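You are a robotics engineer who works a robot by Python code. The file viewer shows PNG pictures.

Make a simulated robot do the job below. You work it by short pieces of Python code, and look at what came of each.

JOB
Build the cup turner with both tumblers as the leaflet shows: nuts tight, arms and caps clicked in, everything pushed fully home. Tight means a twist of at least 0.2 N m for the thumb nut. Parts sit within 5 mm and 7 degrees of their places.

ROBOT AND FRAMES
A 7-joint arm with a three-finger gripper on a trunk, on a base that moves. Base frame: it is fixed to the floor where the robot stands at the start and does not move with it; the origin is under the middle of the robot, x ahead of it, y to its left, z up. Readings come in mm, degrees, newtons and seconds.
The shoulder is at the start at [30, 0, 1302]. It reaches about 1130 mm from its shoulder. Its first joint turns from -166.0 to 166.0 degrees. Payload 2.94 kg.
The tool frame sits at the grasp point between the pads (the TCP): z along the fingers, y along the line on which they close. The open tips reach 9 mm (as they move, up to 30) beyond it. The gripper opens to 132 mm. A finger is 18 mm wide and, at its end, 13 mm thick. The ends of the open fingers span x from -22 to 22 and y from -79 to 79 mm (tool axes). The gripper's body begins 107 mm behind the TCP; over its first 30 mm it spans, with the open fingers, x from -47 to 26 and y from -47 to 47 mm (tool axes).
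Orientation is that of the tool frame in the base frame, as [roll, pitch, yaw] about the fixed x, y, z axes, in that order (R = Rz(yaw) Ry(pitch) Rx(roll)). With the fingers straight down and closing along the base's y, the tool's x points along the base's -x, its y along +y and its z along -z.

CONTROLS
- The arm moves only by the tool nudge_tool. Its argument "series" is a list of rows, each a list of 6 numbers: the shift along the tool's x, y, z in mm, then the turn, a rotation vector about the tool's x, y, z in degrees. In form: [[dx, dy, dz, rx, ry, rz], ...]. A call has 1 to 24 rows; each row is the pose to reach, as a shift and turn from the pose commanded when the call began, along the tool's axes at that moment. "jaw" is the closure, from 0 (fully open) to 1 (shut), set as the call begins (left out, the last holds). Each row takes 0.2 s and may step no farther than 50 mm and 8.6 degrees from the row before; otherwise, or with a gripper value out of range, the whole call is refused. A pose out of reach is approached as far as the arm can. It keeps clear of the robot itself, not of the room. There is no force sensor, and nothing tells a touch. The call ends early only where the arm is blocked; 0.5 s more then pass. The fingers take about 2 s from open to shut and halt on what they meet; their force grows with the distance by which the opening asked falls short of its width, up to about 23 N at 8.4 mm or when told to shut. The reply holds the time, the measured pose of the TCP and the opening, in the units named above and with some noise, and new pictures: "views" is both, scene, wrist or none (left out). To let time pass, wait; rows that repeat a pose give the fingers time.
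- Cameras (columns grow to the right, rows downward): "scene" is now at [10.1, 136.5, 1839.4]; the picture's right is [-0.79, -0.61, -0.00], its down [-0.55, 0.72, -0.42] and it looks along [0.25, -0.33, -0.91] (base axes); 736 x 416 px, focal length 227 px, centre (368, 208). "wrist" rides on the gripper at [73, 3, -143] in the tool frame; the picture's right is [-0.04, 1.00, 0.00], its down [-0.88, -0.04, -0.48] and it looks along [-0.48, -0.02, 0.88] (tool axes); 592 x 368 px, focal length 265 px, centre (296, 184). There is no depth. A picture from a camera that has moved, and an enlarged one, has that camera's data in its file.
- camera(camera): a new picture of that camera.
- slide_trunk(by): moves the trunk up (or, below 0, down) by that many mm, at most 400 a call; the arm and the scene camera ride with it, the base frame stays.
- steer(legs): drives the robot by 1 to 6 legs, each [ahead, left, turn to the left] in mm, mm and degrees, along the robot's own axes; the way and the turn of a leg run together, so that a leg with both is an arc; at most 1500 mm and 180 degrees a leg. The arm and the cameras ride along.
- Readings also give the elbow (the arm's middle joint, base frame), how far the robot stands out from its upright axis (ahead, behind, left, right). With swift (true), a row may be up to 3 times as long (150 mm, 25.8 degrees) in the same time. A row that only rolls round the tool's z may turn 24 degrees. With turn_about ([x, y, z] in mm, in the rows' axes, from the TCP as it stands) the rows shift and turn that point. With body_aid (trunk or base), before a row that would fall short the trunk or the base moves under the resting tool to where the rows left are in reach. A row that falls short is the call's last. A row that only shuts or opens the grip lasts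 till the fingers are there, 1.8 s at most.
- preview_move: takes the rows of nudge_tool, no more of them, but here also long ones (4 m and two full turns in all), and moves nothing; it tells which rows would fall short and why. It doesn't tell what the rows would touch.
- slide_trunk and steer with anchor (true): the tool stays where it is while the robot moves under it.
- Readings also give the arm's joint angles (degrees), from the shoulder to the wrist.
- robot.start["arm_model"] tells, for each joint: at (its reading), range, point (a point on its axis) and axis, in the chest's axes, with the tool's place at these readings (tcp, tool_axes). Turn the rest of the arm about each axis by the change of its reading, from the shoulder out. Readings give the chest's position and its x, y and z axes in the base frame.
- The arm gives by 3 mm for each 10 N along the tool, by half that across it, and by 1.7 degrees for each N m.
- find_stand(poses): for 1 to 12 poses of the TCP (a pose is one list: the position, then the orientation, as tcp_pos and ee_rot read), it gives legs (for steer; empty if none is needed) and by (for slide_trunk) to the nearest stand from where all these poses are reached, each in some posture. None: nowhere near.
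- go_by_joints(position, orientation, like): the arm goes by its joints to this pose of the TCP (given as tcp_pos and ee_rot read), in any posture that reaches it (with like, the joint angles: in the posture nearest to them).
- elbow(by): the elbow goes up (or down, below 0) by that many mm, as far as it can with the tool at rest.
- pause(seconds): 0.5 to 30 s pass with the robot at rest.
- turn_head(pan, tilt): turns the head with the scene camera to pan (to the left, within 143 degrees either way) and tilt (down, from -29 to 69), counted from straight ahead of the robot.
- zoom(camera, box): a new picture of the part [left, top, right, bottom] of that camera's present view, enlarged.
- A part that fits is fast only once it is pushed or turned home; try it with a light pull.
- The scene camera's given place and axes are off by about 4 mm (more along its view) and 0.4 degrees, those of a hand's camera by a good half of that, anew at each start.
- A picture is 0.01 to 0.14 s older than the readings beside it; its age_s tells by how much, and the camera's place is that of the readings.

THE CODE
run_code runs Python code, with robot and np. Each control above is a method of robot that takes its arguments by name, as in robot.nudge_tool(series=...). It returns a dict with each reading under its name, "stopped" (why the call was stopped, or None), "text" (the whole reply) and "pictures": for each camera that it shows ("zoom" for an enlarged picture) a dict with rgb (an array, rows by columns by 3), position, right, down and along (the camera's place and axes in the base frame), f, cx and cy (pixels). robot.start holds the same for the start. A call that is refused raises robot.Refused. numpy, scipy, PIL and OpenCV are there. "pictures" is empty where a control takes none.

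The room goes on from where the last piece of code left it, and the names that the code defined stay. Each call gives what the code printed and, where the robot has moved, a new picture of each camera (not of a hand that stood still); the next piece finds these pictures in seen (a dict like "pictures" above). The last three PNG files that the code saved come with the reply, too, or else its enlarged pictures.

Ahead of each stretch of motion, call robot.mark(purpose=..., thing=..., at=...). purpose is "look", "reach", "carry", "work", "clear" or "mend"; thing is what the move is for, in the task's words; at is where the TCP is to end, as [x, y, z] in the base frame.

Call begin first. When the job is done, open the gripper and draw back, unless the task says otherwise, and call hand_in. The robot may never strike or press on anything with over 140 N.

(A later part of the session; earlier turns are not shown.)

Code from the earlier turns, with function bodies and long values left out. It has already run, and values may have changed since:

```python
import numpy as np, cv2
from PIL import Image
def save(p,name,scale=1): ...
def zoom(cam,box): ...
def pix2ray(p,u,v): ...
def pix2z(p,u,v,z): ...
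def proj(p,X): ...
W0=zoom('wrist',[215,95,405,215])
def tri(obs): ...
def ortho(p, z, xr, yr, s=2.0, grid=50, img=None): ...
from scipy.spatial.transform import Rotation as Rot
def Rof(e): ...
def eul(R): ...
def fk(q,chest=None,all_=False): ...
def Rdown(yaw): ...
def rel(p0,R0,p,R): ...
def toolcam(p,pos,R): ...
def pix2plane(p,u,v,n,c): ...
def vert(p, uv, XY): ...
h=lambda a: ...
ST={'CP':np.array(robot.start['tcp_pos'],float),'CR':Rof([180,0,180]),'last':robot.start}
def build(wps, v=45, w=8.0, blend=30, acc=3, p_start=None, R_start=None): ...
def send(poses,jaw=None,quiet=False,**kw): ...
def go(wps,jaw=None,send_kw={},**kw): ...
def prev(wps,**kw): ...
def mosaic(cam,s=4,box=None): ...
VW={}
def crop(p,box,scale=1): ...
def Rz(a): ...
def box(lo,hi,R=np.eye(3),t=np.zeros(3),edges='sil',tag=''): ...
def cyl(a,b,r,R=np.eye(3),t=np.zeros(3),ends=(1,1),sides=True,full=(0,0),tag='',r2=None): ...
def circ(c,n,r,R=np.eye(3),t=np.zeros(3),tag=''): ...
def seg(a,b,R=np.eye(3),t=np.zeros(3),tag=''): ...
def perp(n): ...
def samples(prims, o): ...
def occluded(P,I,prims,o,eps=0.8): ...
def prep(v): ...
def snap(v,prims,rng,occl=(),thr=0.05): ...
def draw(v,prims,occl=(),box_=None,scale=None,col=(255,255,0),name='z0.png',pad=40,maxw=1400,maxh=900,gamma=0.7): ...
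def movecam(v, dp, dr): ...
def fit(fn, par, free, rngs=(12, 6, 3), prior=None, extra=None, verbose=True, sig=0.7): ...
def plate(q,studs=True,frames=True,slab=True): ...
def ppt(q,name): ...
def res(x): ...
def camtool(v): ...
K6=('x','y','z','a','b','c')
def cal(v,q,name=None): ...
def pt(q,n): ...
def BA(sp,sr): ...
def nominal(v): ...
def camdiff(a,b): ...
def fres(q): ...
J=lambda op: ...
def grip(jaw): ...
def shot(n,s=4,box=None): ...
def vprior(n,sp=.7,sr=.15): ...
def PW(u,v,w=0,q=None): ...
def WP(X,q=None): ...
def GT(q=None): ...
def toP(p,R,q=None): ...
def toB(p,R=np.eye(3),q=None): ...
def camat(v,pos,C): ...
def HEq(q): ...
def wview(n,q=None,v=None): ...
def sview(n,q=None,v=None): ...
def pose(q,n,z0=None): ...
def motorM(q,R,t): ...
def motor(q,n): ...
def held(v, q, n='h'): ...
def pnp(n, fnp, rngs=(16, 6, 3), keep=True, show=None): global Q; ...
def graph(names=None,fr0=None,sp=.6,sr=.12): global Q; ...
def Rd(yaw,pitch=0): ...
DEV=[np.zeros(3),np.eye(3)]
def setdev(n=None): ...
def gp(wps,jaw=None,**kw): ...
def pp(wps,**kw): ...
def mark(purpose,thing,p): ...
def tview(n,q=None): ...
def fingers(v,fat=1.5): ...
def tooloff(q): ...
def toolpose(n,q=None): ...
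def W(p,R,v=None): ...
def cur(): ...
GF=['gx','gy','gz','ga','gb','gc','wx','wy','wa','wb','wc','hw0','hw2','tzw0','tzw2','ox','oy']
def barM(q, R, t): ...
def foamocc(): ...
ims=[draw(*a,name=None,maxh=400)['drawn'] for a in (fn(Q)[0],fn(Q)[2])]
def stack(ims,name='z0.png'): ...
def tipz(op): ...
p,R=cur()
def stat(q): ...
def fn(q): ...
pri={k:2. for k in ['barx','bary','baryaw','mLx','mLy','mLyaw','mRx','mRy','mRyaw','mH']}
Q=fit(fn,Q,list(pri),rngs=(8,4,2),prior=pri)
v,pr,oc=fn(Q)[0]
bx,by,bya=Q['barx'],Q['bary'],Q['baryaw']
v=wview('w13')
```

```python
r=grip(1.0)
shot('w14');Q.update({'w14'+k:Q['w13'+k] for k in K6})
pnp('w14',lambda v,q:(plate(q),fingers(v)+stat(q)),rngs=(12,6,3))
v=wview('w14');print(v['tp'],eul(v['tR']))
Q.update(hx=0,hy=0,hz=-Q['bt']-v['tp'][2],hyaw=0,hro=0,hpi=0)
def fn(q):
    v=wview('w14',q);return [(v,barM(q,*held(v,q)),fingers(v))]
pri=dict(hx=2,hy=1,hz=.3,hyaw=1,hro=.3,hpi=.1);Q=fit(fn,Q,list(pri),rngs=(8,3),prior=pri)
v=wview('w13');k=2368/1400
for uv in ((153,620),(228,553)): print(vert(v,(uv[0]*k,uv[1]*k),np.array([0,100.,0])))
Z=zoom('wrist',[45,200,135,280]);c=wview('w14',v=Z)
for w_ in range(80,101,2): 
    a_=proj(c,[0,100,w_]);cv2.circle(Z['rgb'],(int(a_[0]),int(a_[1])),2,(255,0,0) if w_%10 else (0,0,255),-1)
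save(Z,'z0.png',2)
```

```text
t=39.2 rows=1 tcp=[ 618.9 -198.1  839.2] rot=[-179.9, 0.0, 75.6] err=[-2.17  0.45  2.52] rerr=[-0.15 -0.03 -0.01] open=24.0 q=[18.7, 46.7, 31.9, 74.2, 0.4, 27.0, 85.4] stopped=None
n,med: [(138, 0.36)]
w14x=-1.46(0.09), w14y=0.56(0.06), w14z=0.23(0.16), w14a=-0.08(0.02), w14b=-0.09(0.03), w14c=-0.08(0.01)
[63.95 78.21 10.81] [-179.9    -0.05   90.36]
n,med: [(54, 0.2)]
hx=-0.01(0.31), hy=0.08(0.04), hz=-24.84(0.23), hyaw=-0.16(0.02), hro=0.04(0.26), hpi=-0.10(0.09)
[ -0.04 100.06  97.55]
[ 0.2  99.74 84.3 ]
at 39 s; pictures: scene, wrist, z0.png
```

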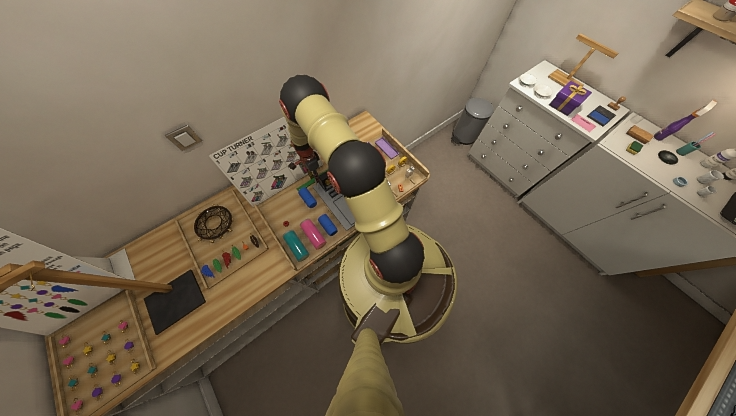

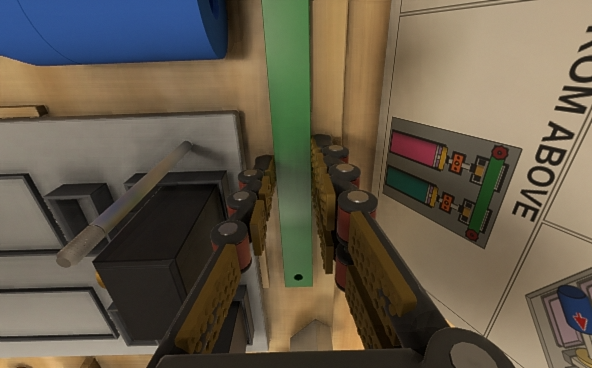

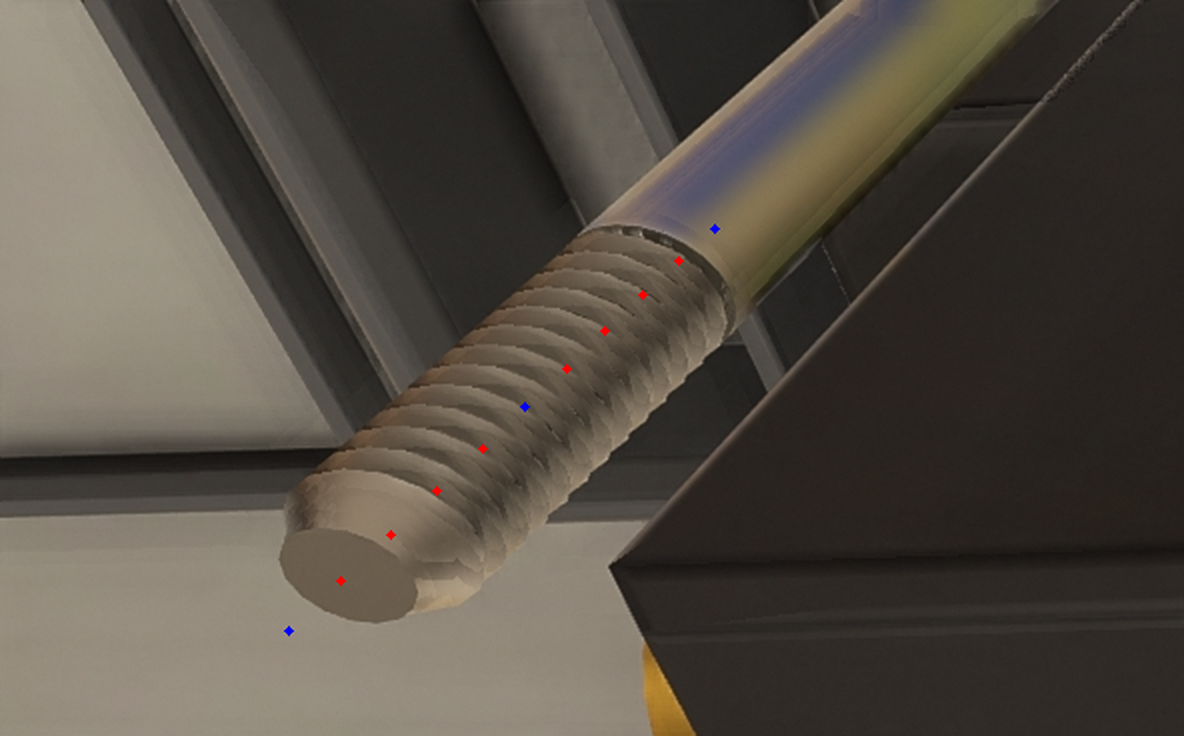

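```python
Q['sh']=97.7
mark('carry','green bar',[0,0,99])
setdev('w14');p,R=cur();hz=-Q['hz']
r=gp([([p[0],p[1],60],R,20),([p[0]-2,p[1]-3,145],R,35),([0,0,145],Rd(90.16),30),([0,0,hz+102],Rd(90.16),12)],blend=20)
shot('w15');Q.update({'w15'+k:Q['w14'+k] for k in K6})
pnp('w15',lambda v,q:(plate(q),fingers(v)+stat(q)+barM(q,*held(v,q))),rngs=(12,6,3))
def fn(q):
    v=wview('w15',q);return [(v,barM(q,*held(v,q)),fingers(v))]
pri=dict(hx=2,hy=1,hz=.5,hyaw=1,hro=1,hpi=.5);q=fit(fn,Q,list(pri),rngs=(8,3),prior=pri)
v=wview('w15')
for qq in (Q,q):
    R,t=held(v,qq);print(t+R@[100,0,0],t+R@[-100,0,0])
draw(v,barM(q,*held(v,q))+plate(Q),fingers(v)+stat(Q),name='z0.png',box_=[0,0,2368,1472]);
Z=zoom('scene',[300,150,360,190]);save(Z,'z1.png',1.6)
```

```text
t=41.9 rows=11 tcp=[ 538.3 -257.1  952.9] rot=[-179.8, -0.1, 75.6] err=[-0.88  0.68  0.22] rerr=[0.05 0.13 0.19] open=24.0 q=[27.0, 28.9, 33.4, 88.3, 0.3, 29.4, 77.1] stopped=None
n,med: [(312, 0.15)]
w15x=-0.56(0.04), w15y=1.03(0.07), w15z=-0.48(0.10), w15a=-0.04(0.03), w15b=0.14(0.02), w15c=0.12(0.01)
n,med: [(54, 0.19)]
hx=-0.53(0.43), hy=0.10(0.06), hz=-24.82(0.29), hyaw=-0.16(0.02), hro=0.17(0.46), hpi=-0.36(0.17)
[  0.38 100.48 101.55] [  1.08 -99.52 101.04]
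[  0.36  99.96 102.01] [   1.06 -100.03  100.6 ]
at 42 s; pictures: scene, wrist, z0.png, z1.png
```

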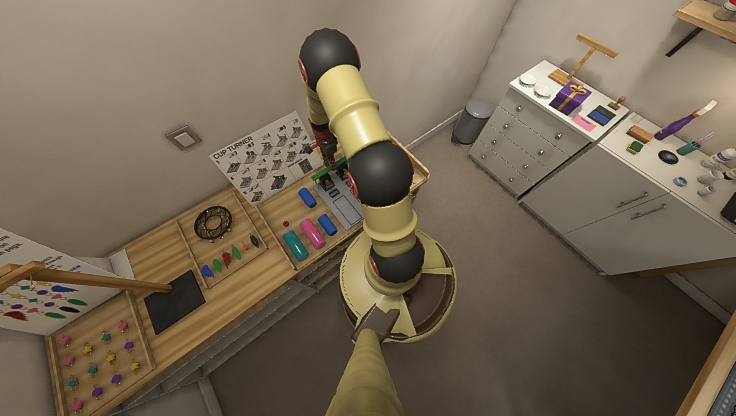

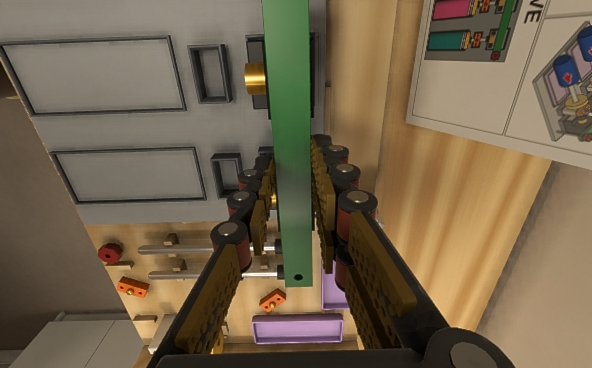

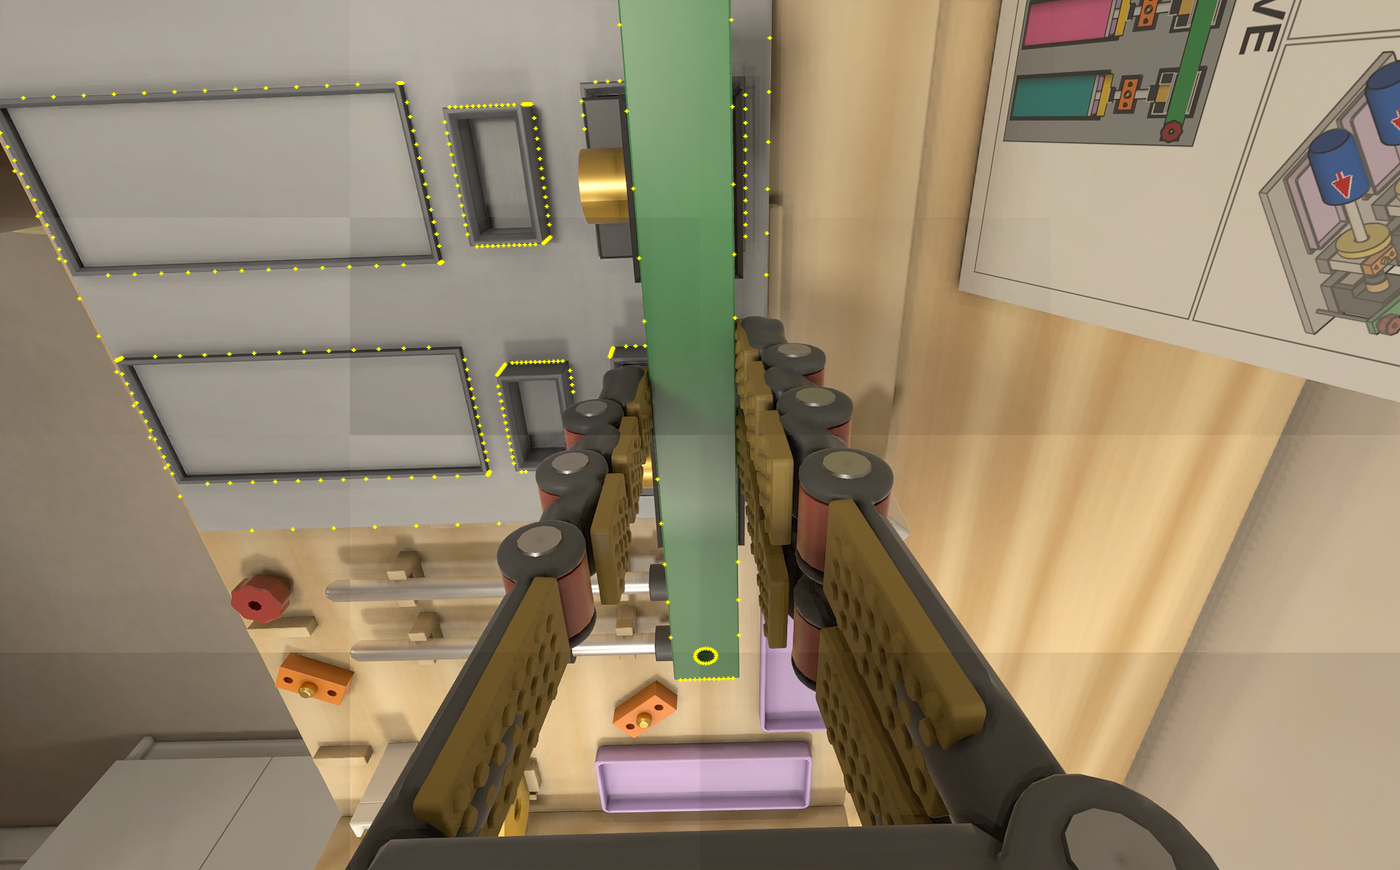

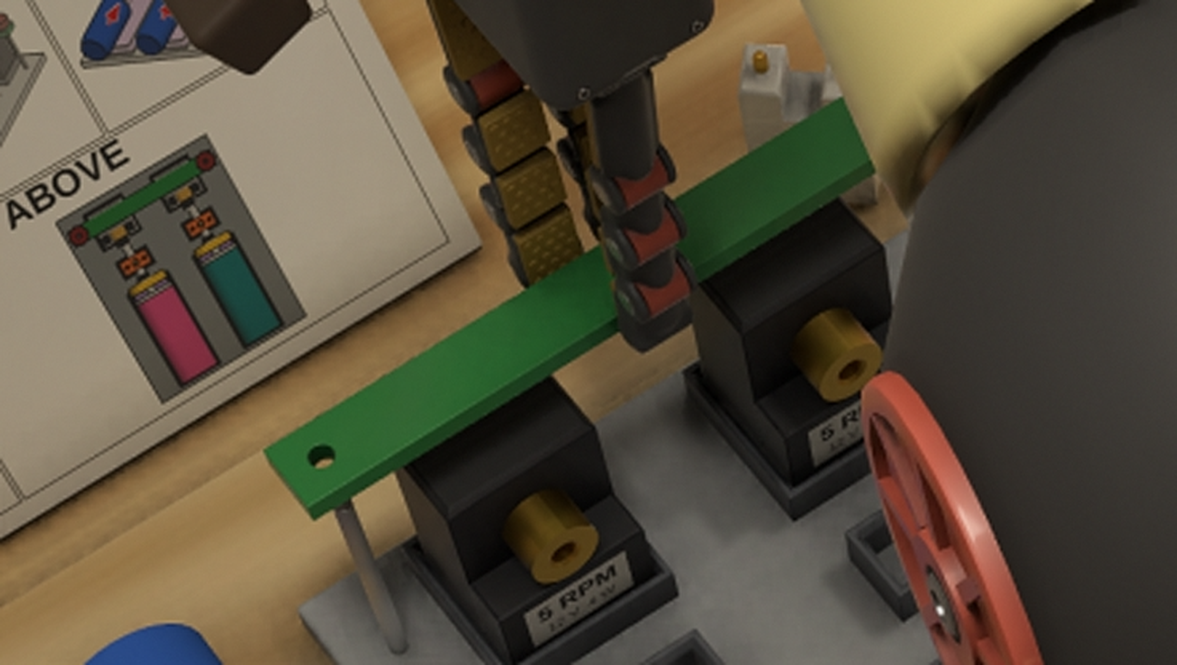

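```python
setdev('w15');Q.update(hx=-0.2)
tg_=lambda w_:([0.1,0.2,hz+w_],Rd(90.16))
r=gp([tg_(99.5)+(2,),tg_(89)+(4,)],blend=0)
shot('w16');Q.update({'w16'+k:Q['w15'+k] for k in K6})
pnp('w16',lambda v,q:(plate(q),fingers(v)+stat(q)+barM(q,*held(v,q))),rngs=(12,6,3))
def fn(q):
    v=wview('w16',q);return [(v,barM(q,*held(v,q)),fingers(v))]
pri=dict(hx=2,hy=1,hz=.5,hyaw=1,hro=1,hpi=.5);q=fit(fn,Q,list(pri),rngs=(8,3),prior=pri)
v=wview('w16');R,t=held(v,q);print(t+R@[100,0,0],t+R@[-100,0,0])
Z=zoom('scene',[300,150,360,190]);Z2=zoom('wrist',[270,255,330,300]);stack([np.array(Z['rgb']),np.array(Z2['rgb'])])
```

```text
t=43.1 rows=5 tcp=[ 537.  -257.6  942.4] rot=[179.9, 0.0, 75.1] err=[-1.34  0.23  2.01] rerr=[-0.02  0.07 -0.11] open=24.0 q=[27.0, 29.7, 34.0, 88.1, -0.1, 27.8, 78.0] stopped=None
n,med: [(297, 0.16)]
w16x=-0.99(0.04), w16y=0.51(0.07), w16z=0.11(0.09), w16a=-0.28(0.03), w16b=0.02(0.02), w16c=-0.16(0.01)
n,med: [(54, 0.44)]
hx=-1.31(0.56), hy=0.13(0.07), hz=-25.03(0.33), hyaw=-0.23(0.03), hro=-0.19(0.46), hpi=-0.58(0.20)
[ 0.18 98.26 90.  ] [  -1.02 -101.73   88.81]
at 43 s; pictures: scene, wrist, z0.png
```

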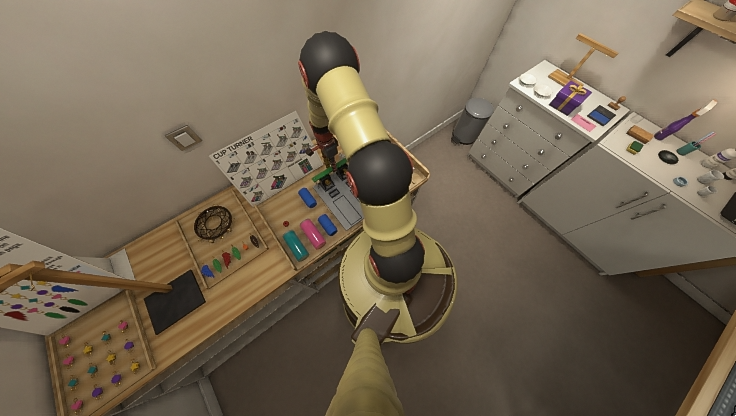

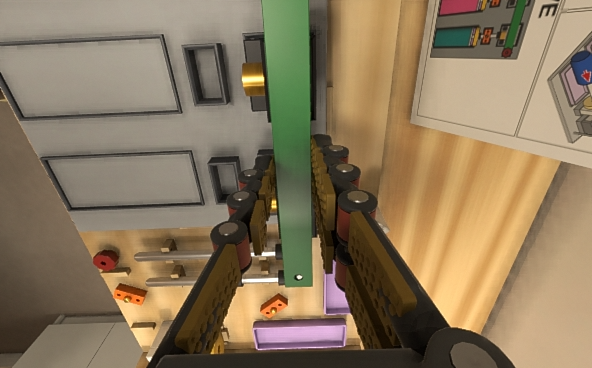

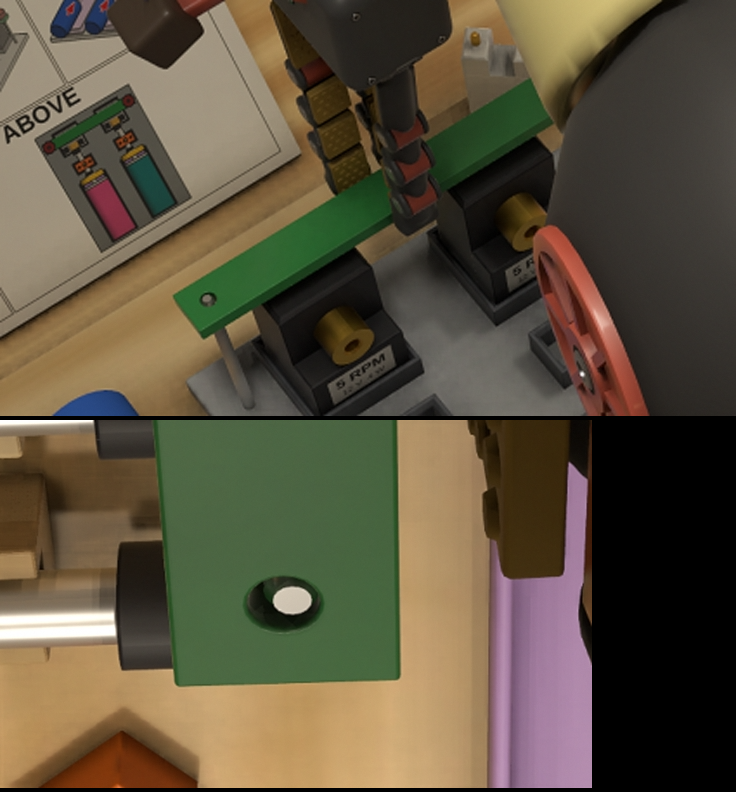

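```python
setdev('w16')
r=gp([([0.1,0.3,hz+72.3],Rd(90.2),6)])
shot('w17');Q.update({'w17'+k:Q['w16'+k] for k in K6})
pnp('w17',lambda v,q:(plate(q),fingers(v)+stat(q)+barM(q,*held(v,q))),rngs=(12,6,3),keep=False)
v=wview('w17');R,t=held(v,Q);print(t+R@[100,0,0],t+R@[-100,0,0])
def around(v,X,half=90,scale=2.5,gamma=0.7):
    a=proj(v,X);c=crop(v,[a[0]-half,a[1]-half,a[0]+half,a[1]+half],scale);c['drawn']=(255*(c['rgb']/255.)**gamma).astype(np.uint8);return c
nl=tri([(wview('w2'),897/.66,129/.66),(wview('w3'),937*k,313*k),(wview('w8'),631*k,495*k)]);print(nl)
nr=tri([(wview('w0',v=W0),1240/2.4,382/2.4),(wview('w12'),198*k,714*k),(wview('w15'),255*k,605*k)]);print(nr)
C1=[around(wview(n),nl[0]-[0,0,5],100,2.3) for n in ('w4','w1','w9')];C2=[around(wview(n),nr[0]-[0,0,5],70,3.286) for n in ('w0','w12','w16')]
stack([np.hstack([c['drawn'][:459,:459] for c in C1]),np.hstack([c['drawn'][:459,:459] for c in C2])])
```

```text
t=44.4 rows=4 tcp=[ 537.1 -257.5  928.9] rot=[179.8, -0.5, 75.6] err=[-1.82 -0.15  5.8 ] rerr=[ 0.17 -0.21  0.07] open=24.0 q=[27.1, 31.4, 34.3, 87.0, 1.1, 27.1, 76.4] stopped=None
n,med: [(281, 0.21)]
w17x=-0.85(0.04), w17y=0.79(0.07), w17z=3.79(0.09), w17a=-0.00(0.04), w17b=-0.14(0.02), w17c=-0.14(0.01)
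[  0.14 100.5   76.64] [  0.33 -99.5   75.32]
(array([-65.79, 324.17,   4.68]), [0.3, 0.3, 0.1])
(array([-254.24, -166.51,    2.79]), [0.3, 0.4, 0.2])
at 44 s; pictures: scene, wrist, z0.png
```

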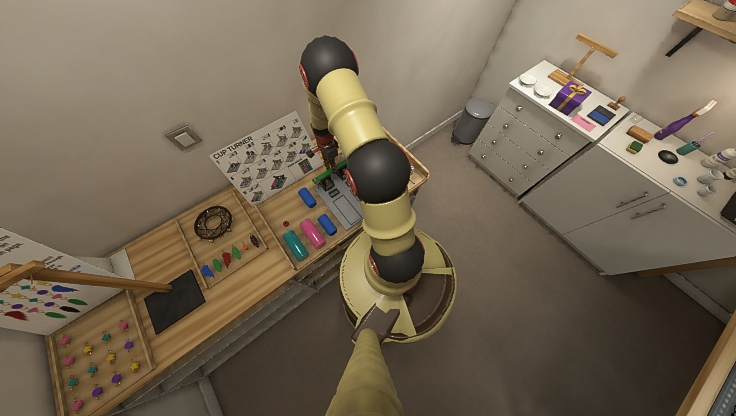

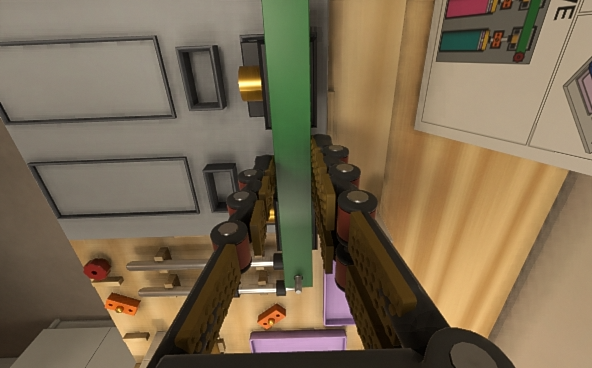

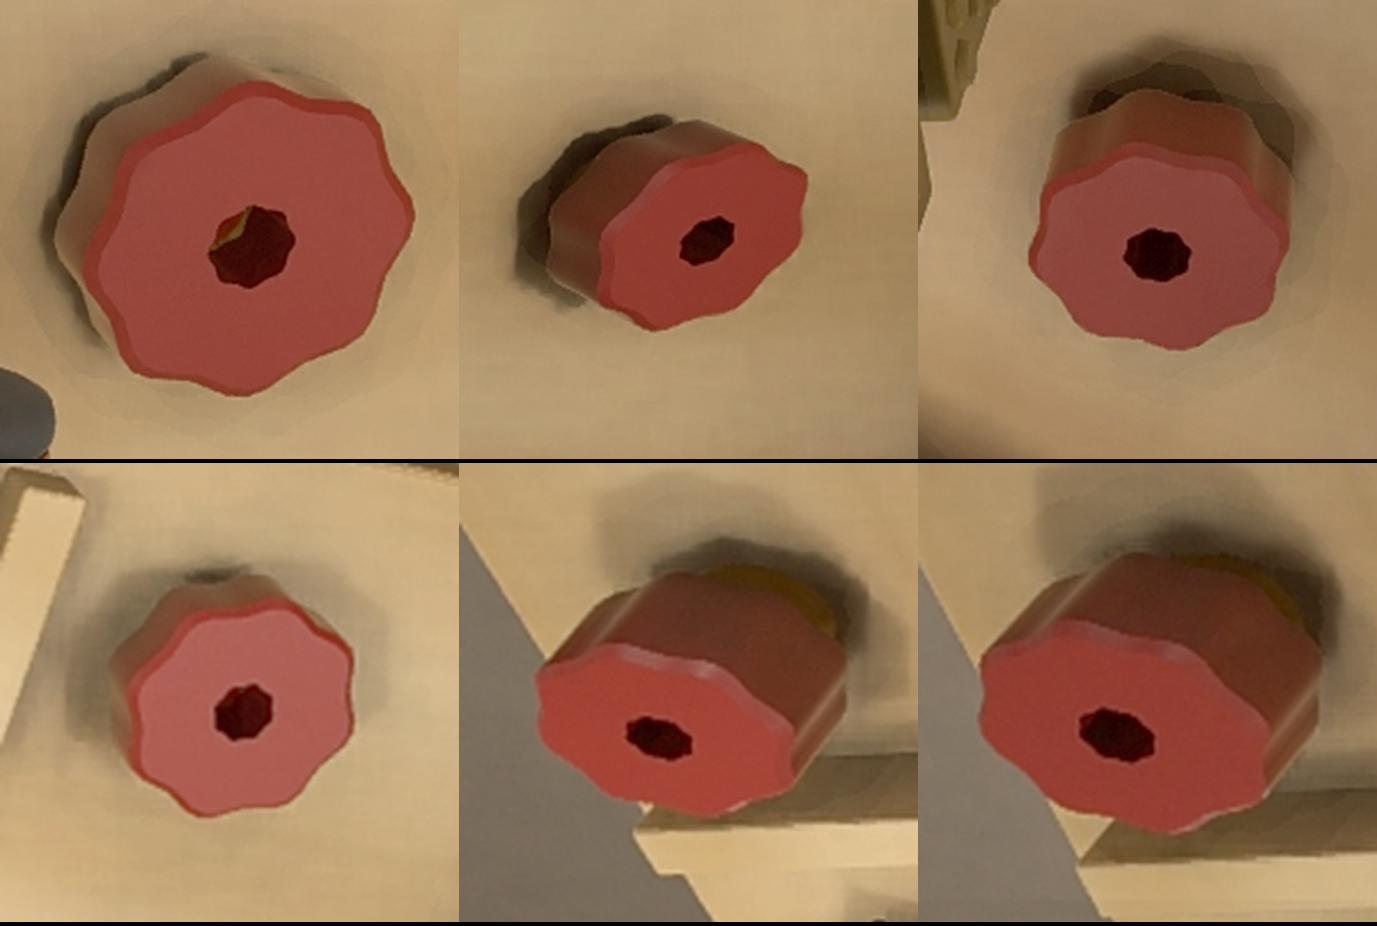

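```python
mark('clear','green bar',[0,0,140])
r=grip(J(36))
_samples0=samples
def samples(prims,o):
    out=[]
    for ip,pr in enumerate(prims):
        if pr['k']=='curve':
            U=np.full(len(pr['P']),True) if pr['N'] is None else (((o-pr['P'])*pr['N']).sum(1)/np.linalg.norm(o-pr['P'],axis=1)*pr['side']>pr.get('m',0.0))
            out.append((pr['P'],pr['T'],U,np.full(len(U),ip)))
        else:
            P,T,U,I=_samples0([pr],o);out.append((P,T,U,I+ip))
    return tuple(np.concatenate(x) for x in zip(*out))
def curve(P,T,N,side,R,t,m=0.): return dict(k='curve',P=P@R.T+t,T=T@R.T,N=None if N is None else N@R.T,side=side,tag='',m=m)
def nutM(q,R,t):
    # origin under the collar; a lobe on local +x
    th=(np.arange(64)+.5)*2*np.pi/64;rr=q['nr']+q['na']*np.cos(8*th);dr=-8*q['na']*np.sin(8*th);e=np.stack([np.cos(th),np.sin(th),0*th],1);f=np.stack([-np.sin(th),np.cos(th),0*th],1)
    T=dr[:,None]*e+rr[:,None]*f;T/=np.linalg.norm(T,axis=1)[:,None]
    L=[curve(rr[:,None]*e+[0,0,q['nH']-q['nc']],T,e,-1,R,t,0.03),curve(rr[:,None]*e+[0,0,q['nb']],T,e,1,R,t,0.1)]
    a=np.arange(8)*np.pi/4;V=np.stack([np.cos(a),np.sin(a),0*a],1)*q['nh'];V2=np.roll(V,-1,0);P=np.vstack([V+(V2-V)*s for s in (.25,.5,.75)]);T=np.vstack([V2-V]*3);T/=np.linalg.norm(T,axis=1)[:,None]
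    L.append(curve(P+[0,0,q['nH']],T,None,1,R,t));L.append(cyl([0,0,q['nb']+1],[0,0,q['nH']-1.5],q['nr']-1.2,R,t,ends=(0,0),sides=False));return L
c=C1[0];print([np.degrees(np.arctan2(*(pix2z(c,u,v_,3.3)-[-65.8,324.2,0])[[1,0]]))%45 for u,v_ in ((414,213),(243,395),(135,372),(370,108))],np.linalg.norm((pix2z(c,414,213,3.3)-pix2z(c,84,272,3.3))))
c=C2[0];print([np.degrees(np.arctan2(*(pix2z(c,u,v_-463,2)-[-254.2,-166.5,0])[[1,0]]))%45 for u,v_ in ((205,817),(290,803),(352,733),(140,770))])
```

```text
t=45.4 rows=1 tcp=[ 536.7 -255.9  924.3] rot=[179.8, -0.6, 75.6] err=[-2.22  1.45  1.2 ] rerr=[ 0.27 -0.24  0.07] open=35.8 q=[27.1, 31.6, 34.5, 87.0, 1.2, 26.8, 76.3] stopped=None
[np.float64(40.33264960976494), np.float64(38.41132346500712), np.float64(40.7222828823432), np.float64(38.830480673822876)] 27.89663466411968
[np.float64(2.2025793088255834), np.float64(44.40914590739667), np.float64(44.47027228512766), np.float64(2.1521291969685734)]
at 45 s; pictures: scene, wrist
```

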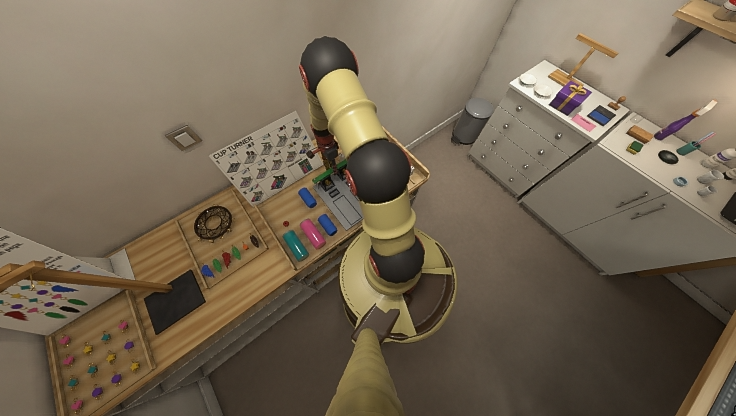

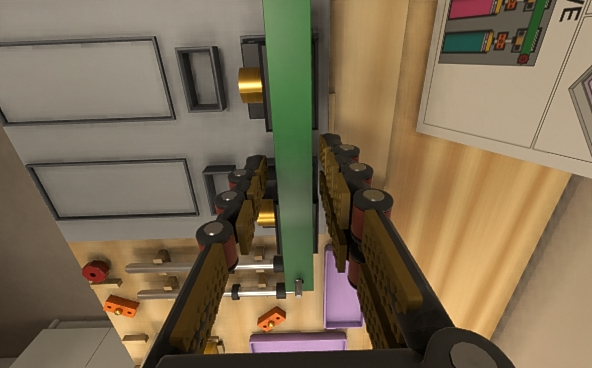

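```python
graph(fr0=GF)
Q.update(nr=13.3,na=0.6,nH=17.5,nc=1.2,nb=4.5,nh=3.8,nLx=-65.8,nLy=324.2,nLyaw=39.5,nRx=-254.2,nRy=-166.5,nRyaw=0.8,nRz=-14.5,nLz=-13.5)
for n in ('w3','w8','w9'): Q.update({n+k_:0. for k_ in K6})
def fn(q):
    L=[]
    for n in ('w1','w2','w4'):
        v=wview(n,q);L.append((v,nutM(q,*pose(q,'nL')),fingers(v)))
    for n in ('w0','w12','w15','w16'):
        v=wview(n,q);L.append((v,nutM(q,*pose(q,'nR')),fingers(v)))
    return L
pri={k_:2. for k_ in ['nr','na','nb','nh','nLx','nLy','nLz','nRx','nRy','nRz']};pri.update(nLyaw=5,nRyaw=5,nc=.5)
Q=fit(fn,Q,list(pri),rngs=(6,4,2),prior=pri)
ims=[draw(*a,name=None,maxh=330,maxw=330,pad=20)['drawn'] for a in fn(Q)]
def grid(ims,n=4,name='z0.png'):
    h_=max(i.shape[0] for i in ims);w_=max(i.shape[1] for i in ims);ims=[np.pad(i,((0,h_-i.shape[0]),(0,w_-i.shape[1]),(0,0))) for i in ims]
    stack([np.hstack(ims[i:i+n]) for i in range(0,len(ims),n)],name)
grid(ims)
def omap(v,z,xr,yr,s=3,name='z1.png'):
    im=ortho(v,z,xr,yr,s,grid=20);Image.fromarray((255*(im/255.)**.75).astype(np.uint8)).save(name)
omap(wview('w2'),17,(-130,0),(180,400),4)
v=wview('w1');print([pix2z(v,a/.66,b/.66,17) for a,b in ((1232,292),(1392,305),(1437,282))])
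```

```text
{'gx': 539.13, 'gy': -257.02, 'gz': 825.93, 'ga': 0.03, 'gb': -0.02, 'gc': -14.8, 'wx': 1.1, 'wy': -1.63, 'wa': 0.32, 'wb': 0.24, 'wc': 0.02, 'hw0': 65.72, 'hw2': 38.44, 'tzw0': 1.69, 'tzw2': 19.99, 'ox': 0.69, 'oy': 0.54} [  74.83    4.18 -143.06]
w0 [ 0.26  0.33 -0.77  0.01  0.04 -0.05] [-292.65 -316.03  254.17] -165
w1 [ 0.32 -0.1   0.01  0.04  0.04 -0.13] [-128.79   20.4   174.11] -180
w2 [-0.17 -0.15 -0.1  -0.02  0.07  0.11] [-11.34 263.64 128.82] 165
w4 [ 0.26 -0.18  0.13 -0.04 -0.02 -0.  ] [-75.14 243.4   64.08] 167
w5 [-0.05 -1.12  0.27 -0.02 -0.09  0.16] [  0.93 -53.95 129.66] 0
w6 [ 0.18 -0.48  0.31 -0.01  0.03  0.21] [  0.35 -51.65  85.43] 0
w10 [ 0.82  0.18 -0.43  0.    0.06 -0.1 ] [  0.69  52.95 104.36] 180
w12 [-0.21  0.36 -0.03 -0.04 -0.15 -0.25] [ 64.06  79.41 122.07] 90
w13 [-0.3   0.83  0.84  0.    0.   -0.07] [64.52 78.99 11.51] 90
w14 [-0.83  0.06  0.15 -0.02 -0.06 -0.03] [63.98 78.22 10.83] 90
w15 [ 0.06  0.42 -0.46  0.03  0.14  0.16] [  0.88   0.46 126.29] 90
w16 [-0.34 -0.16  0.07 -0.17  0.02 -0.11] [ -0.33  -0.39 114.52] 90
n,med: [(70, 0.37), (60, 0.29), (79, 0.93), (71, 0.43), (83, 0.48), (77, 0.27), (79, 0.34)]
nr=13.54(0.02), na=0.58(0.02), nb=4.22(0.07), nh=3.67(0.02), nLx=-65.15(0.03), nLy=324.70(0.03), nLz=-14.98(0.07), nRx=-254.00(0.04), nRy=-166.73(0.04), nRz=-14.38(0.04), nLyaw=39.32(0.35), nRyaw=0.23(0.44), nc=0.94(0.05)
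[array([-128.67,  214.17,   17.  ]), array([-120.28,  284.34,   17.  ]), array([-129.33,  299.81,   17.  ])]
at 45 s; pictures: z0.png, z1.png
```

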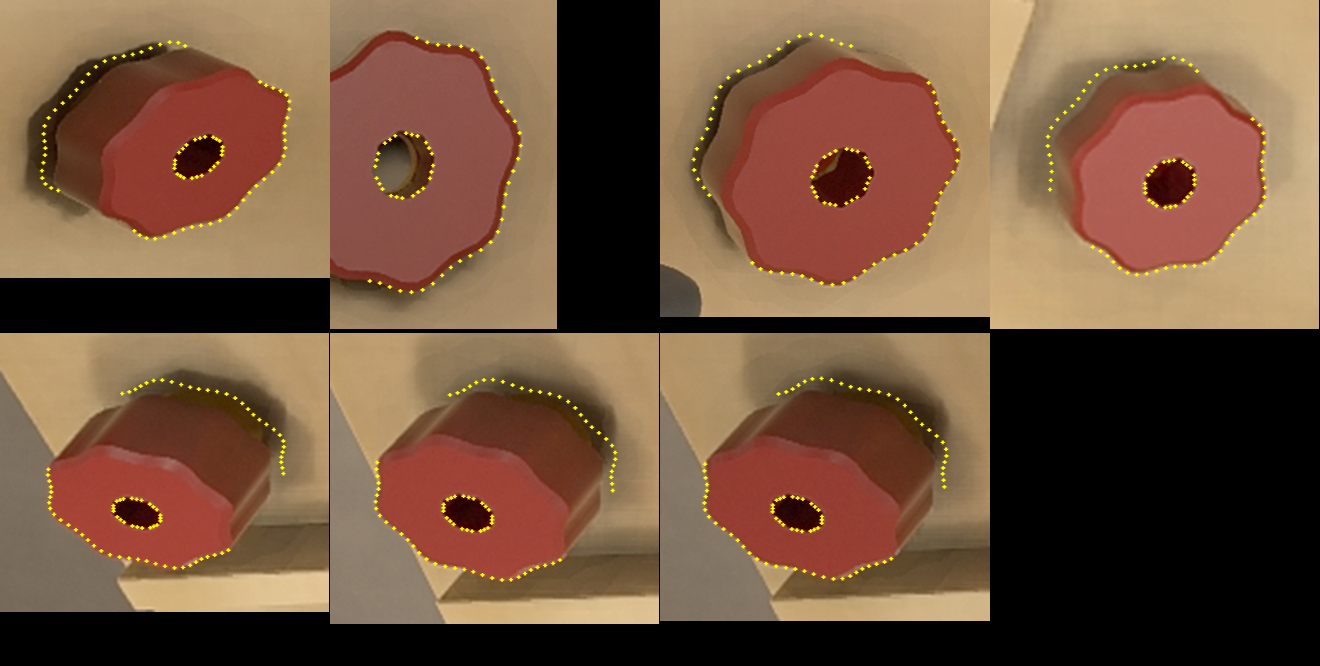

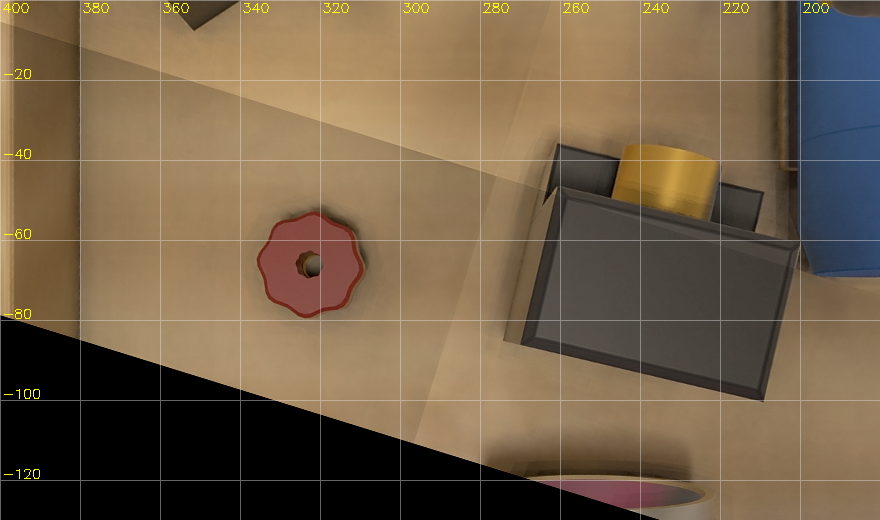

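```python
Q.update(nb=6.8,nH=17.0,nc=1.0);Q.pop('nLz');Q.pop('nRz')
setdev('w16');p,R=cur();setdev()
mark('reach','thumb nut',[Q['nLx'],Q['nLy'],12.7])
ny=Q['nLyaw']+22.5+135
r=gp([([p[0],p[1],140],Rd(90),25),([-35,170,140],Rd(140)),([Q['nLx'],Q['nLy']-10,95],Rd(ny-10)),([Q['nLx'],Q['nLy'],48],Rd(ny),30)],blend=25,w=8.4,jaw=J(41))
shot('w18')
def fn(q):
    v=wview('w18',q);return [(v,nutM(q,*pose(q,'nL')),fingers(v))]
pri=dict(nLx=2,nLy=2,nLyaw=5,nb=1,nr=.1,nh=.1);Q=fit(fn,Q,list(pri),rngs=(12,5,2),prior=pri)
draw(*fn(Q)[0],pad=60,maxh=500);
```

```text
t=49.7 rows=16 tcp=[557.2  73.8 875.8] rot=[179.9, 0.2, -178.2] err=[-2.59  0.79  1.7 ] rerr=[ 0.08 -0.17 -0.22] open=40.2 q=[-7.9, 32.8, 38.8, 88.4, 0.1, 19.6, 6.0] stopped=None
n,med: [(80, 0.19)]
nLx=-66.78(0.03), nLy=323.75(0.02), nLyaw=39.19(0.36), nb=15.46(0.23), nr=13.45(0.03), nh=3.72(0.03)
at 50 s; pictures: scene, wrist, z0.png
```

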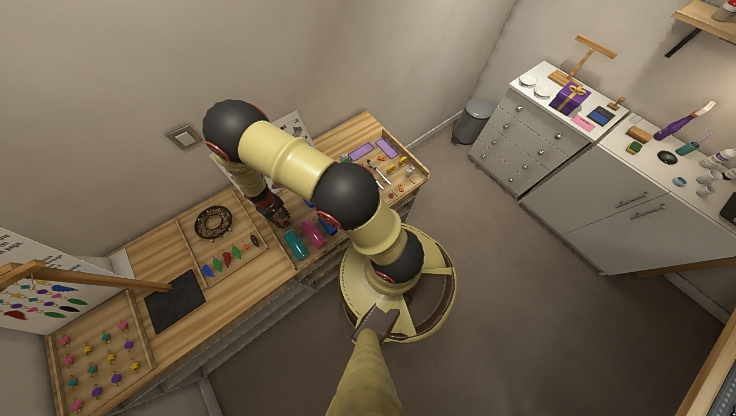

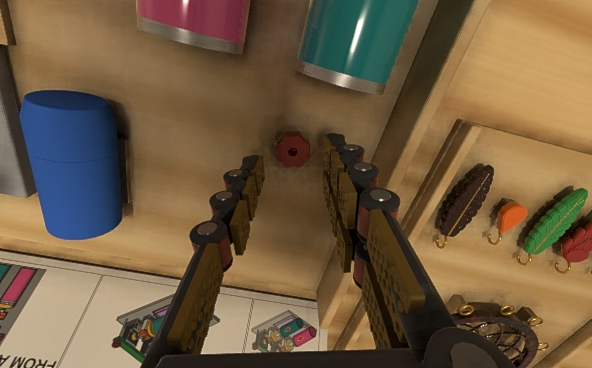

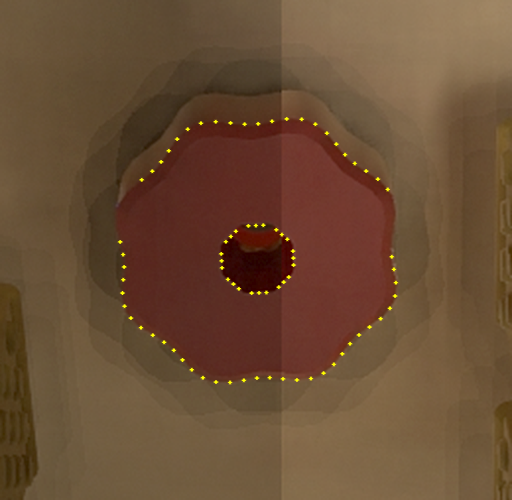

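```python
def nutM(q,R,t):
    th=(np.arange(64)+.5)*2*np.pi/64;rr=q['nr']+q['na']*np.cos(8*th);dr=-8*q['na']*np.sin(8*th);e=np.stack([np.cos(th),np.sin(th),0*th],1);f=np.stack([-np.sin(th),np.cos(th),0*th],1)
    T=dr[:,None]*e+rr[:,None]*f;T/=np.linalg.norm(T,axis=1)[:,None]
    L=[curve(rr[:,None]*e+[0,0,q['nH']-q['nc']],T,None,-1,R,t)]
    a=np.arange(8)*np.pi/4;V=np.stack([np.cos(a),np.sin(a),0*a],1)*q['nh'];V2=np.roll(V,-1,0);P=np.vstack([V+(V2-V)*s for s in (.25,.5,.75)]);T=np.vstack([V2-V]*3);T/=np.linalg.norm(T,axis=1)[:,None]
    L.append(curve(P+[0,0,q['nH']],T,None,1,R,t));return L
Q.update(nc=1.35,nr=13.45,nh=3.7)
setdev('w18');ny=Q['nLyaw']+22.5+135
r=gp([([Q['nLx'],Q['nLy'],12.7],Rd(ny),14)])
r=grip(1.0)
def shotc(n,prev_=None,s=4,box_=None):
    shot(n,s,box_)
    if prev_: Q.update({n+k_:Q[prev_+k_] for k_ in K6})
CEN=[222,110,370,202]
shotc('w19','w18',4,CEN)
Q.update(hx=0,hy=0,hz=-26.6,hyaw=22.5,hro=0,hpi=0)
def fn(q):
    v=wview('w19',q);return [(v,nutM(q,*held(v,q)),fingers(v,0))]
pri=dict(hx=2,hy=1,hz=.3,hyaw=5,hro=.3,hpi=.3);Q=fit(fn,Q,list(pri),rngs=(8,4,2),prior=pri)
draw(*fn(Q)[0],pad=100,maxh=600);
print(robot.preview_move(series=[[0.2,0.1,0.1,0,0,20]])['text'])
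```

```text
t=50.9 rows=4 tcp=[556.2  74.3 839.8] rot=[179.9, 0.2, -178.2] err=[-1.79  1.77  1.  ] rerr=[ 0.08 -0.17 -0.08] open=40.2 q=[-7.9, 36.7, 39.8, 85.9, 0.0, 17.2, 6.1] stopped=None
t=52.1 rows=1 tcp=[556.3  74.6 840.2] rot=[-180.0, 0.1, -178.2] err=[-1.69  2.07  1.4 ] rerr=[-0.02 -0.07 -0.08] open=26.8 q=[-8.0, 36.8, 39.8, 85.8, -0.1, 17.3, 6.3] stopped=None
n,med: [(84, 0.38)]
hx=0.52(0.14), hy=-0.81(0.08), hz=-26.68(0.21), hyaw=22.93(0.39), hro=-0.41(0.26), hpi=-0.39(0.25)
every row is in reach
at 52 s; pictures: scene, wrist, z0.png
```

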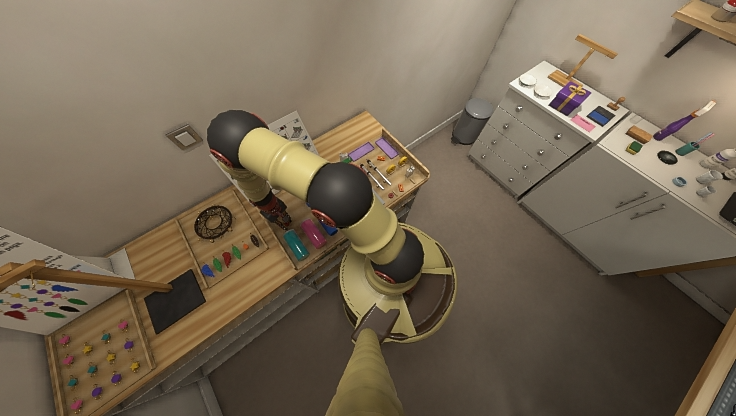

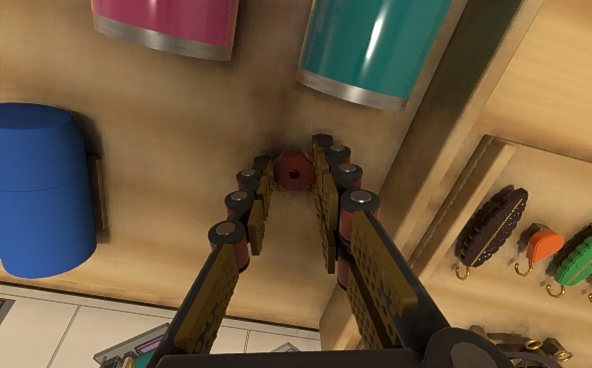

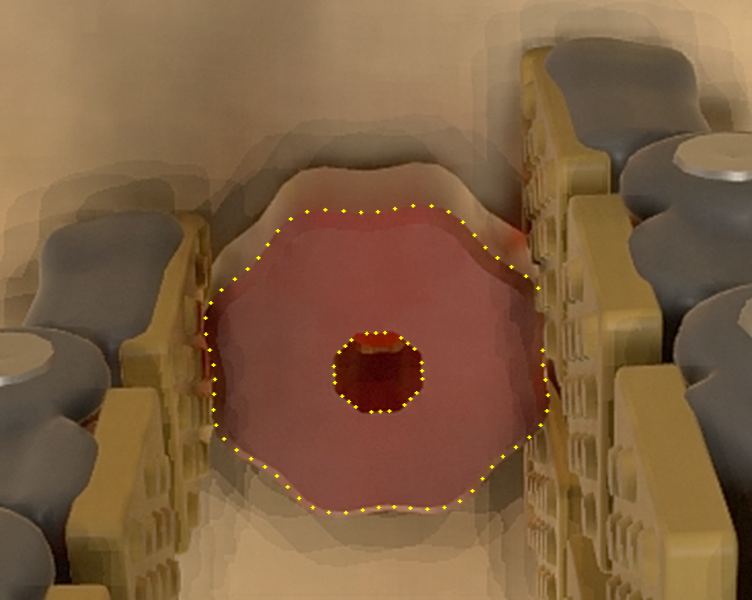

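```python
Q.update(hro=0,hpi=0)
def place(X,yaw,v=None,off=None):
    # tool pose that puts the held part's origin at X
    R=Rd(yaw);F=R@np.diag([1.,-1,-1]);p=np.array(X,float)-F@(np.array([Q['hx'],Q['hy'],Q['hz']]) if off is None else np.array(off))
    return (p,R) if v is None else (p,R,v)
mark('carry','thumb nut',[0,100,124])
p,R=cur();setdev()
wps=[([p[0],p[1],75],Rd(ny+12),35),([-50,260,145],Rd(255)),place([0,100,122],333),place([0,100,102.5],343,14)]
pp(wps,w=8.4,blend=25)
r=gp(wps,w=8.4,blend=25)
Q.update(barx=0,bary=0,barz=75.6,baryaw=90)
def stat(q): return motor(q,'mL')+motor(q,'mR')+barM(q,*pose(q,'bar'))
def nutocc(v,q):
    R,t=held(v,q);return [cyl([0,0,0],[0,0,17],15,R,t,ends=(0,0),sides=False)]
shot('w20')
pnp('w20',lambda v,q:(plate(q),fingers(v)+stat(q)+nutocc(v,q)),rngs=(12,6,3))
def fn(q):
    v=wview('w20',q);return [(v,nutM(q,*held(v,q)),fingers(v,0))]
pri=dict(hx=2,hy=1,hz=.2,hyaw=5);Q=fit(fn,Q,list(pri),rngs=(8,4,2),prior=pri)
v=wview('w20');print(held(v,Q)[1],eul(v['tR']))
draw(v,plate(Q)+stat(Q)+nutM(Q,*held(v,Q)),fingers(v)+nutocc(v,Q)[:0],box_=[0,0,2368,1472]);
```

```text
19 every row is in reach
t=57.1 rows=19 tcp=[ 561.4 -157.1  956.3] rot=[-179.9, 0.2, -32.1] err=[-2.9   1.51  1.13] rerr=[ 0.16  0.14 -0.3 ] open=26.8 q=[16.6, 26.5, 35.3, 89.6, 0.4, 28.4, -165.0] stopped=None
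n,med: [(305, 0.23)]
w20x=0.72(0.07), w20y=1.67(0.11), w20z=0.04(0.17), w20a=-0.05(0.05), w20b=0.28(0.03), w20c=-0.28(0.01)
n,med: [(84, 0.31)]
hx=0.42(0.07), hy=-0.75(0.02), hz=-26.28(0.15), hyaw=23.16(0.33)
[  0.51 101.73 102.94] [179.87   0.25 -17.28]
at 57 s; pictures: scene, wrist, z0.png
```

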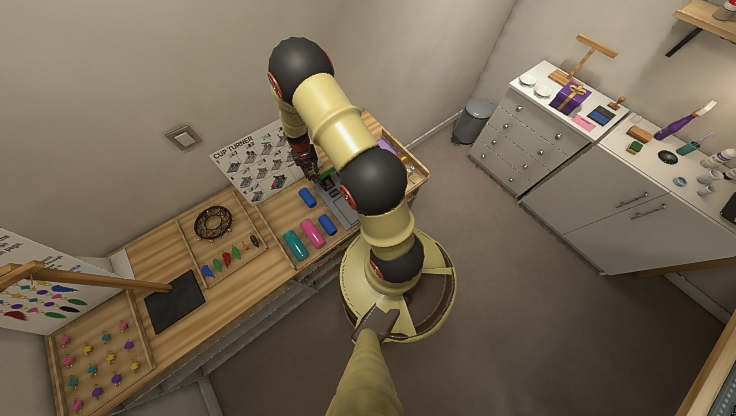

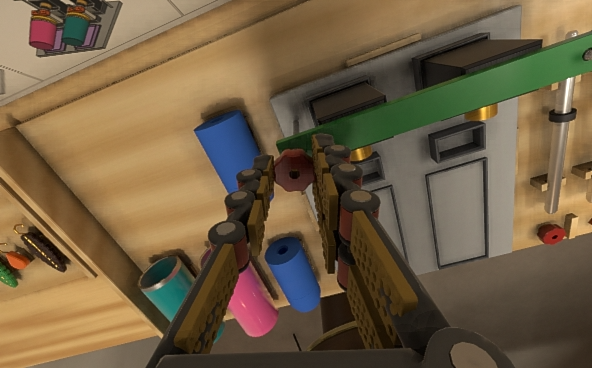

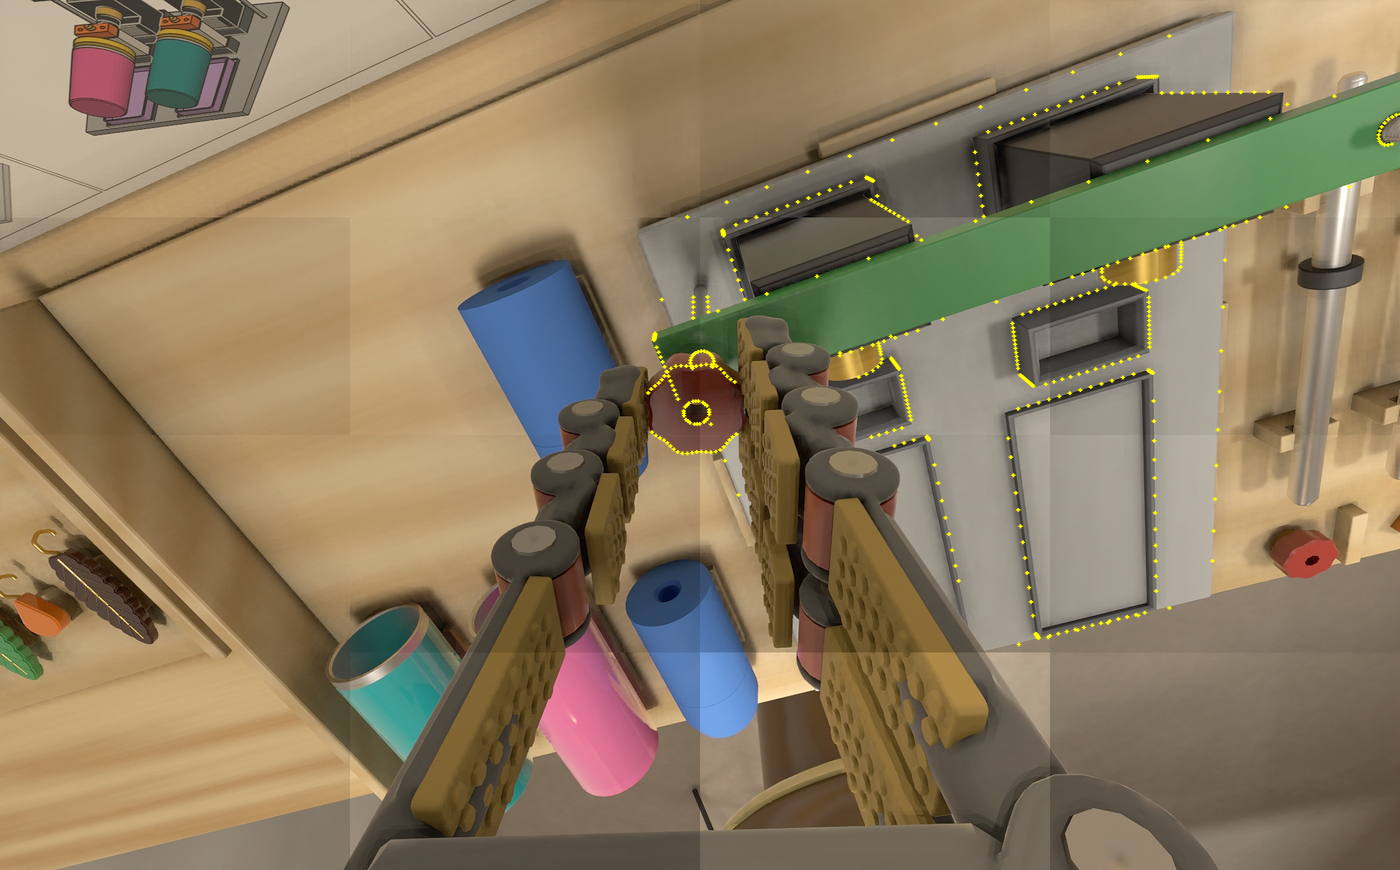

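```python
Q['hz']=-26.5;Q['hx']=0.35
setdev('w20')
r=gp([place([0,100,100],343,3),place([0,100,92.5],343,4)],blend=0)
def look(n,prev_,occ,rngs=(12,6,3),keep=False):
    shotc(n,prev_);pnp(n,lambda v,q:(plate(q),fingers(v)+occ(v,q)),rngs=rngs,keep=keep);return wview(n)
v=look('w21','w20',lambda v,q:stat(q)+nutocc(v,q))
def nutfit(n,free=dict(hx=2,hy=1,hz=.3,hyaw=10)):
    def fn(q):
        v=wview(n,q);return [(v,nutM(q,*held(v,q)),fingers(v,0))]
    q=fit(fn,Q,list(free),rngs=(8,4,2),prior=free);v=wview(n);print('nut',held(v,q)[1],eul(held(v,q)[0]),'tool',v['tp']);return q
q=nutfit('w21')
c=draw(v,nutM(q,*held(v,q)),fingers(v),pad=90,maxh=416,name=None);Z=zoom('scene',[300,155,340,185]);grid([c['drawn'],np.array(Z['rgb'])])
```

```text
t=58.4 rows=4 tcp=[ 562.5 -160.1  947. ] rot=[179.9, -0.2, -31.6] err=[-0.79  0.08  2.05] rerr=[-0.19  0.19 -0.08] open=26.8 q=[16.7, 27.2, 35.9, 89.4, -0.1, 27.1, -165.1] stopped=None
n,med: [(298, 0.25)]
w21x=0.87(0.07), w21y=1.40(0.10), w21z=-0.23(0.18), w21a=-0.44(0.06), w21b=0.27(0.03), w21c=-0.04(0.01)
n,med: [(83, 0.26)]
hx=0.59(0.08), hy=-0.78(0.02), hz=-25.94(0.17), hyaw=23.08(0.32)
nut [ 0.38 99.45 92.79] [-0.39  0.03  6.32] tool [  0.04 100.55 118.73]
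at 58 s; pictures: scene, wrist, z0.png
```

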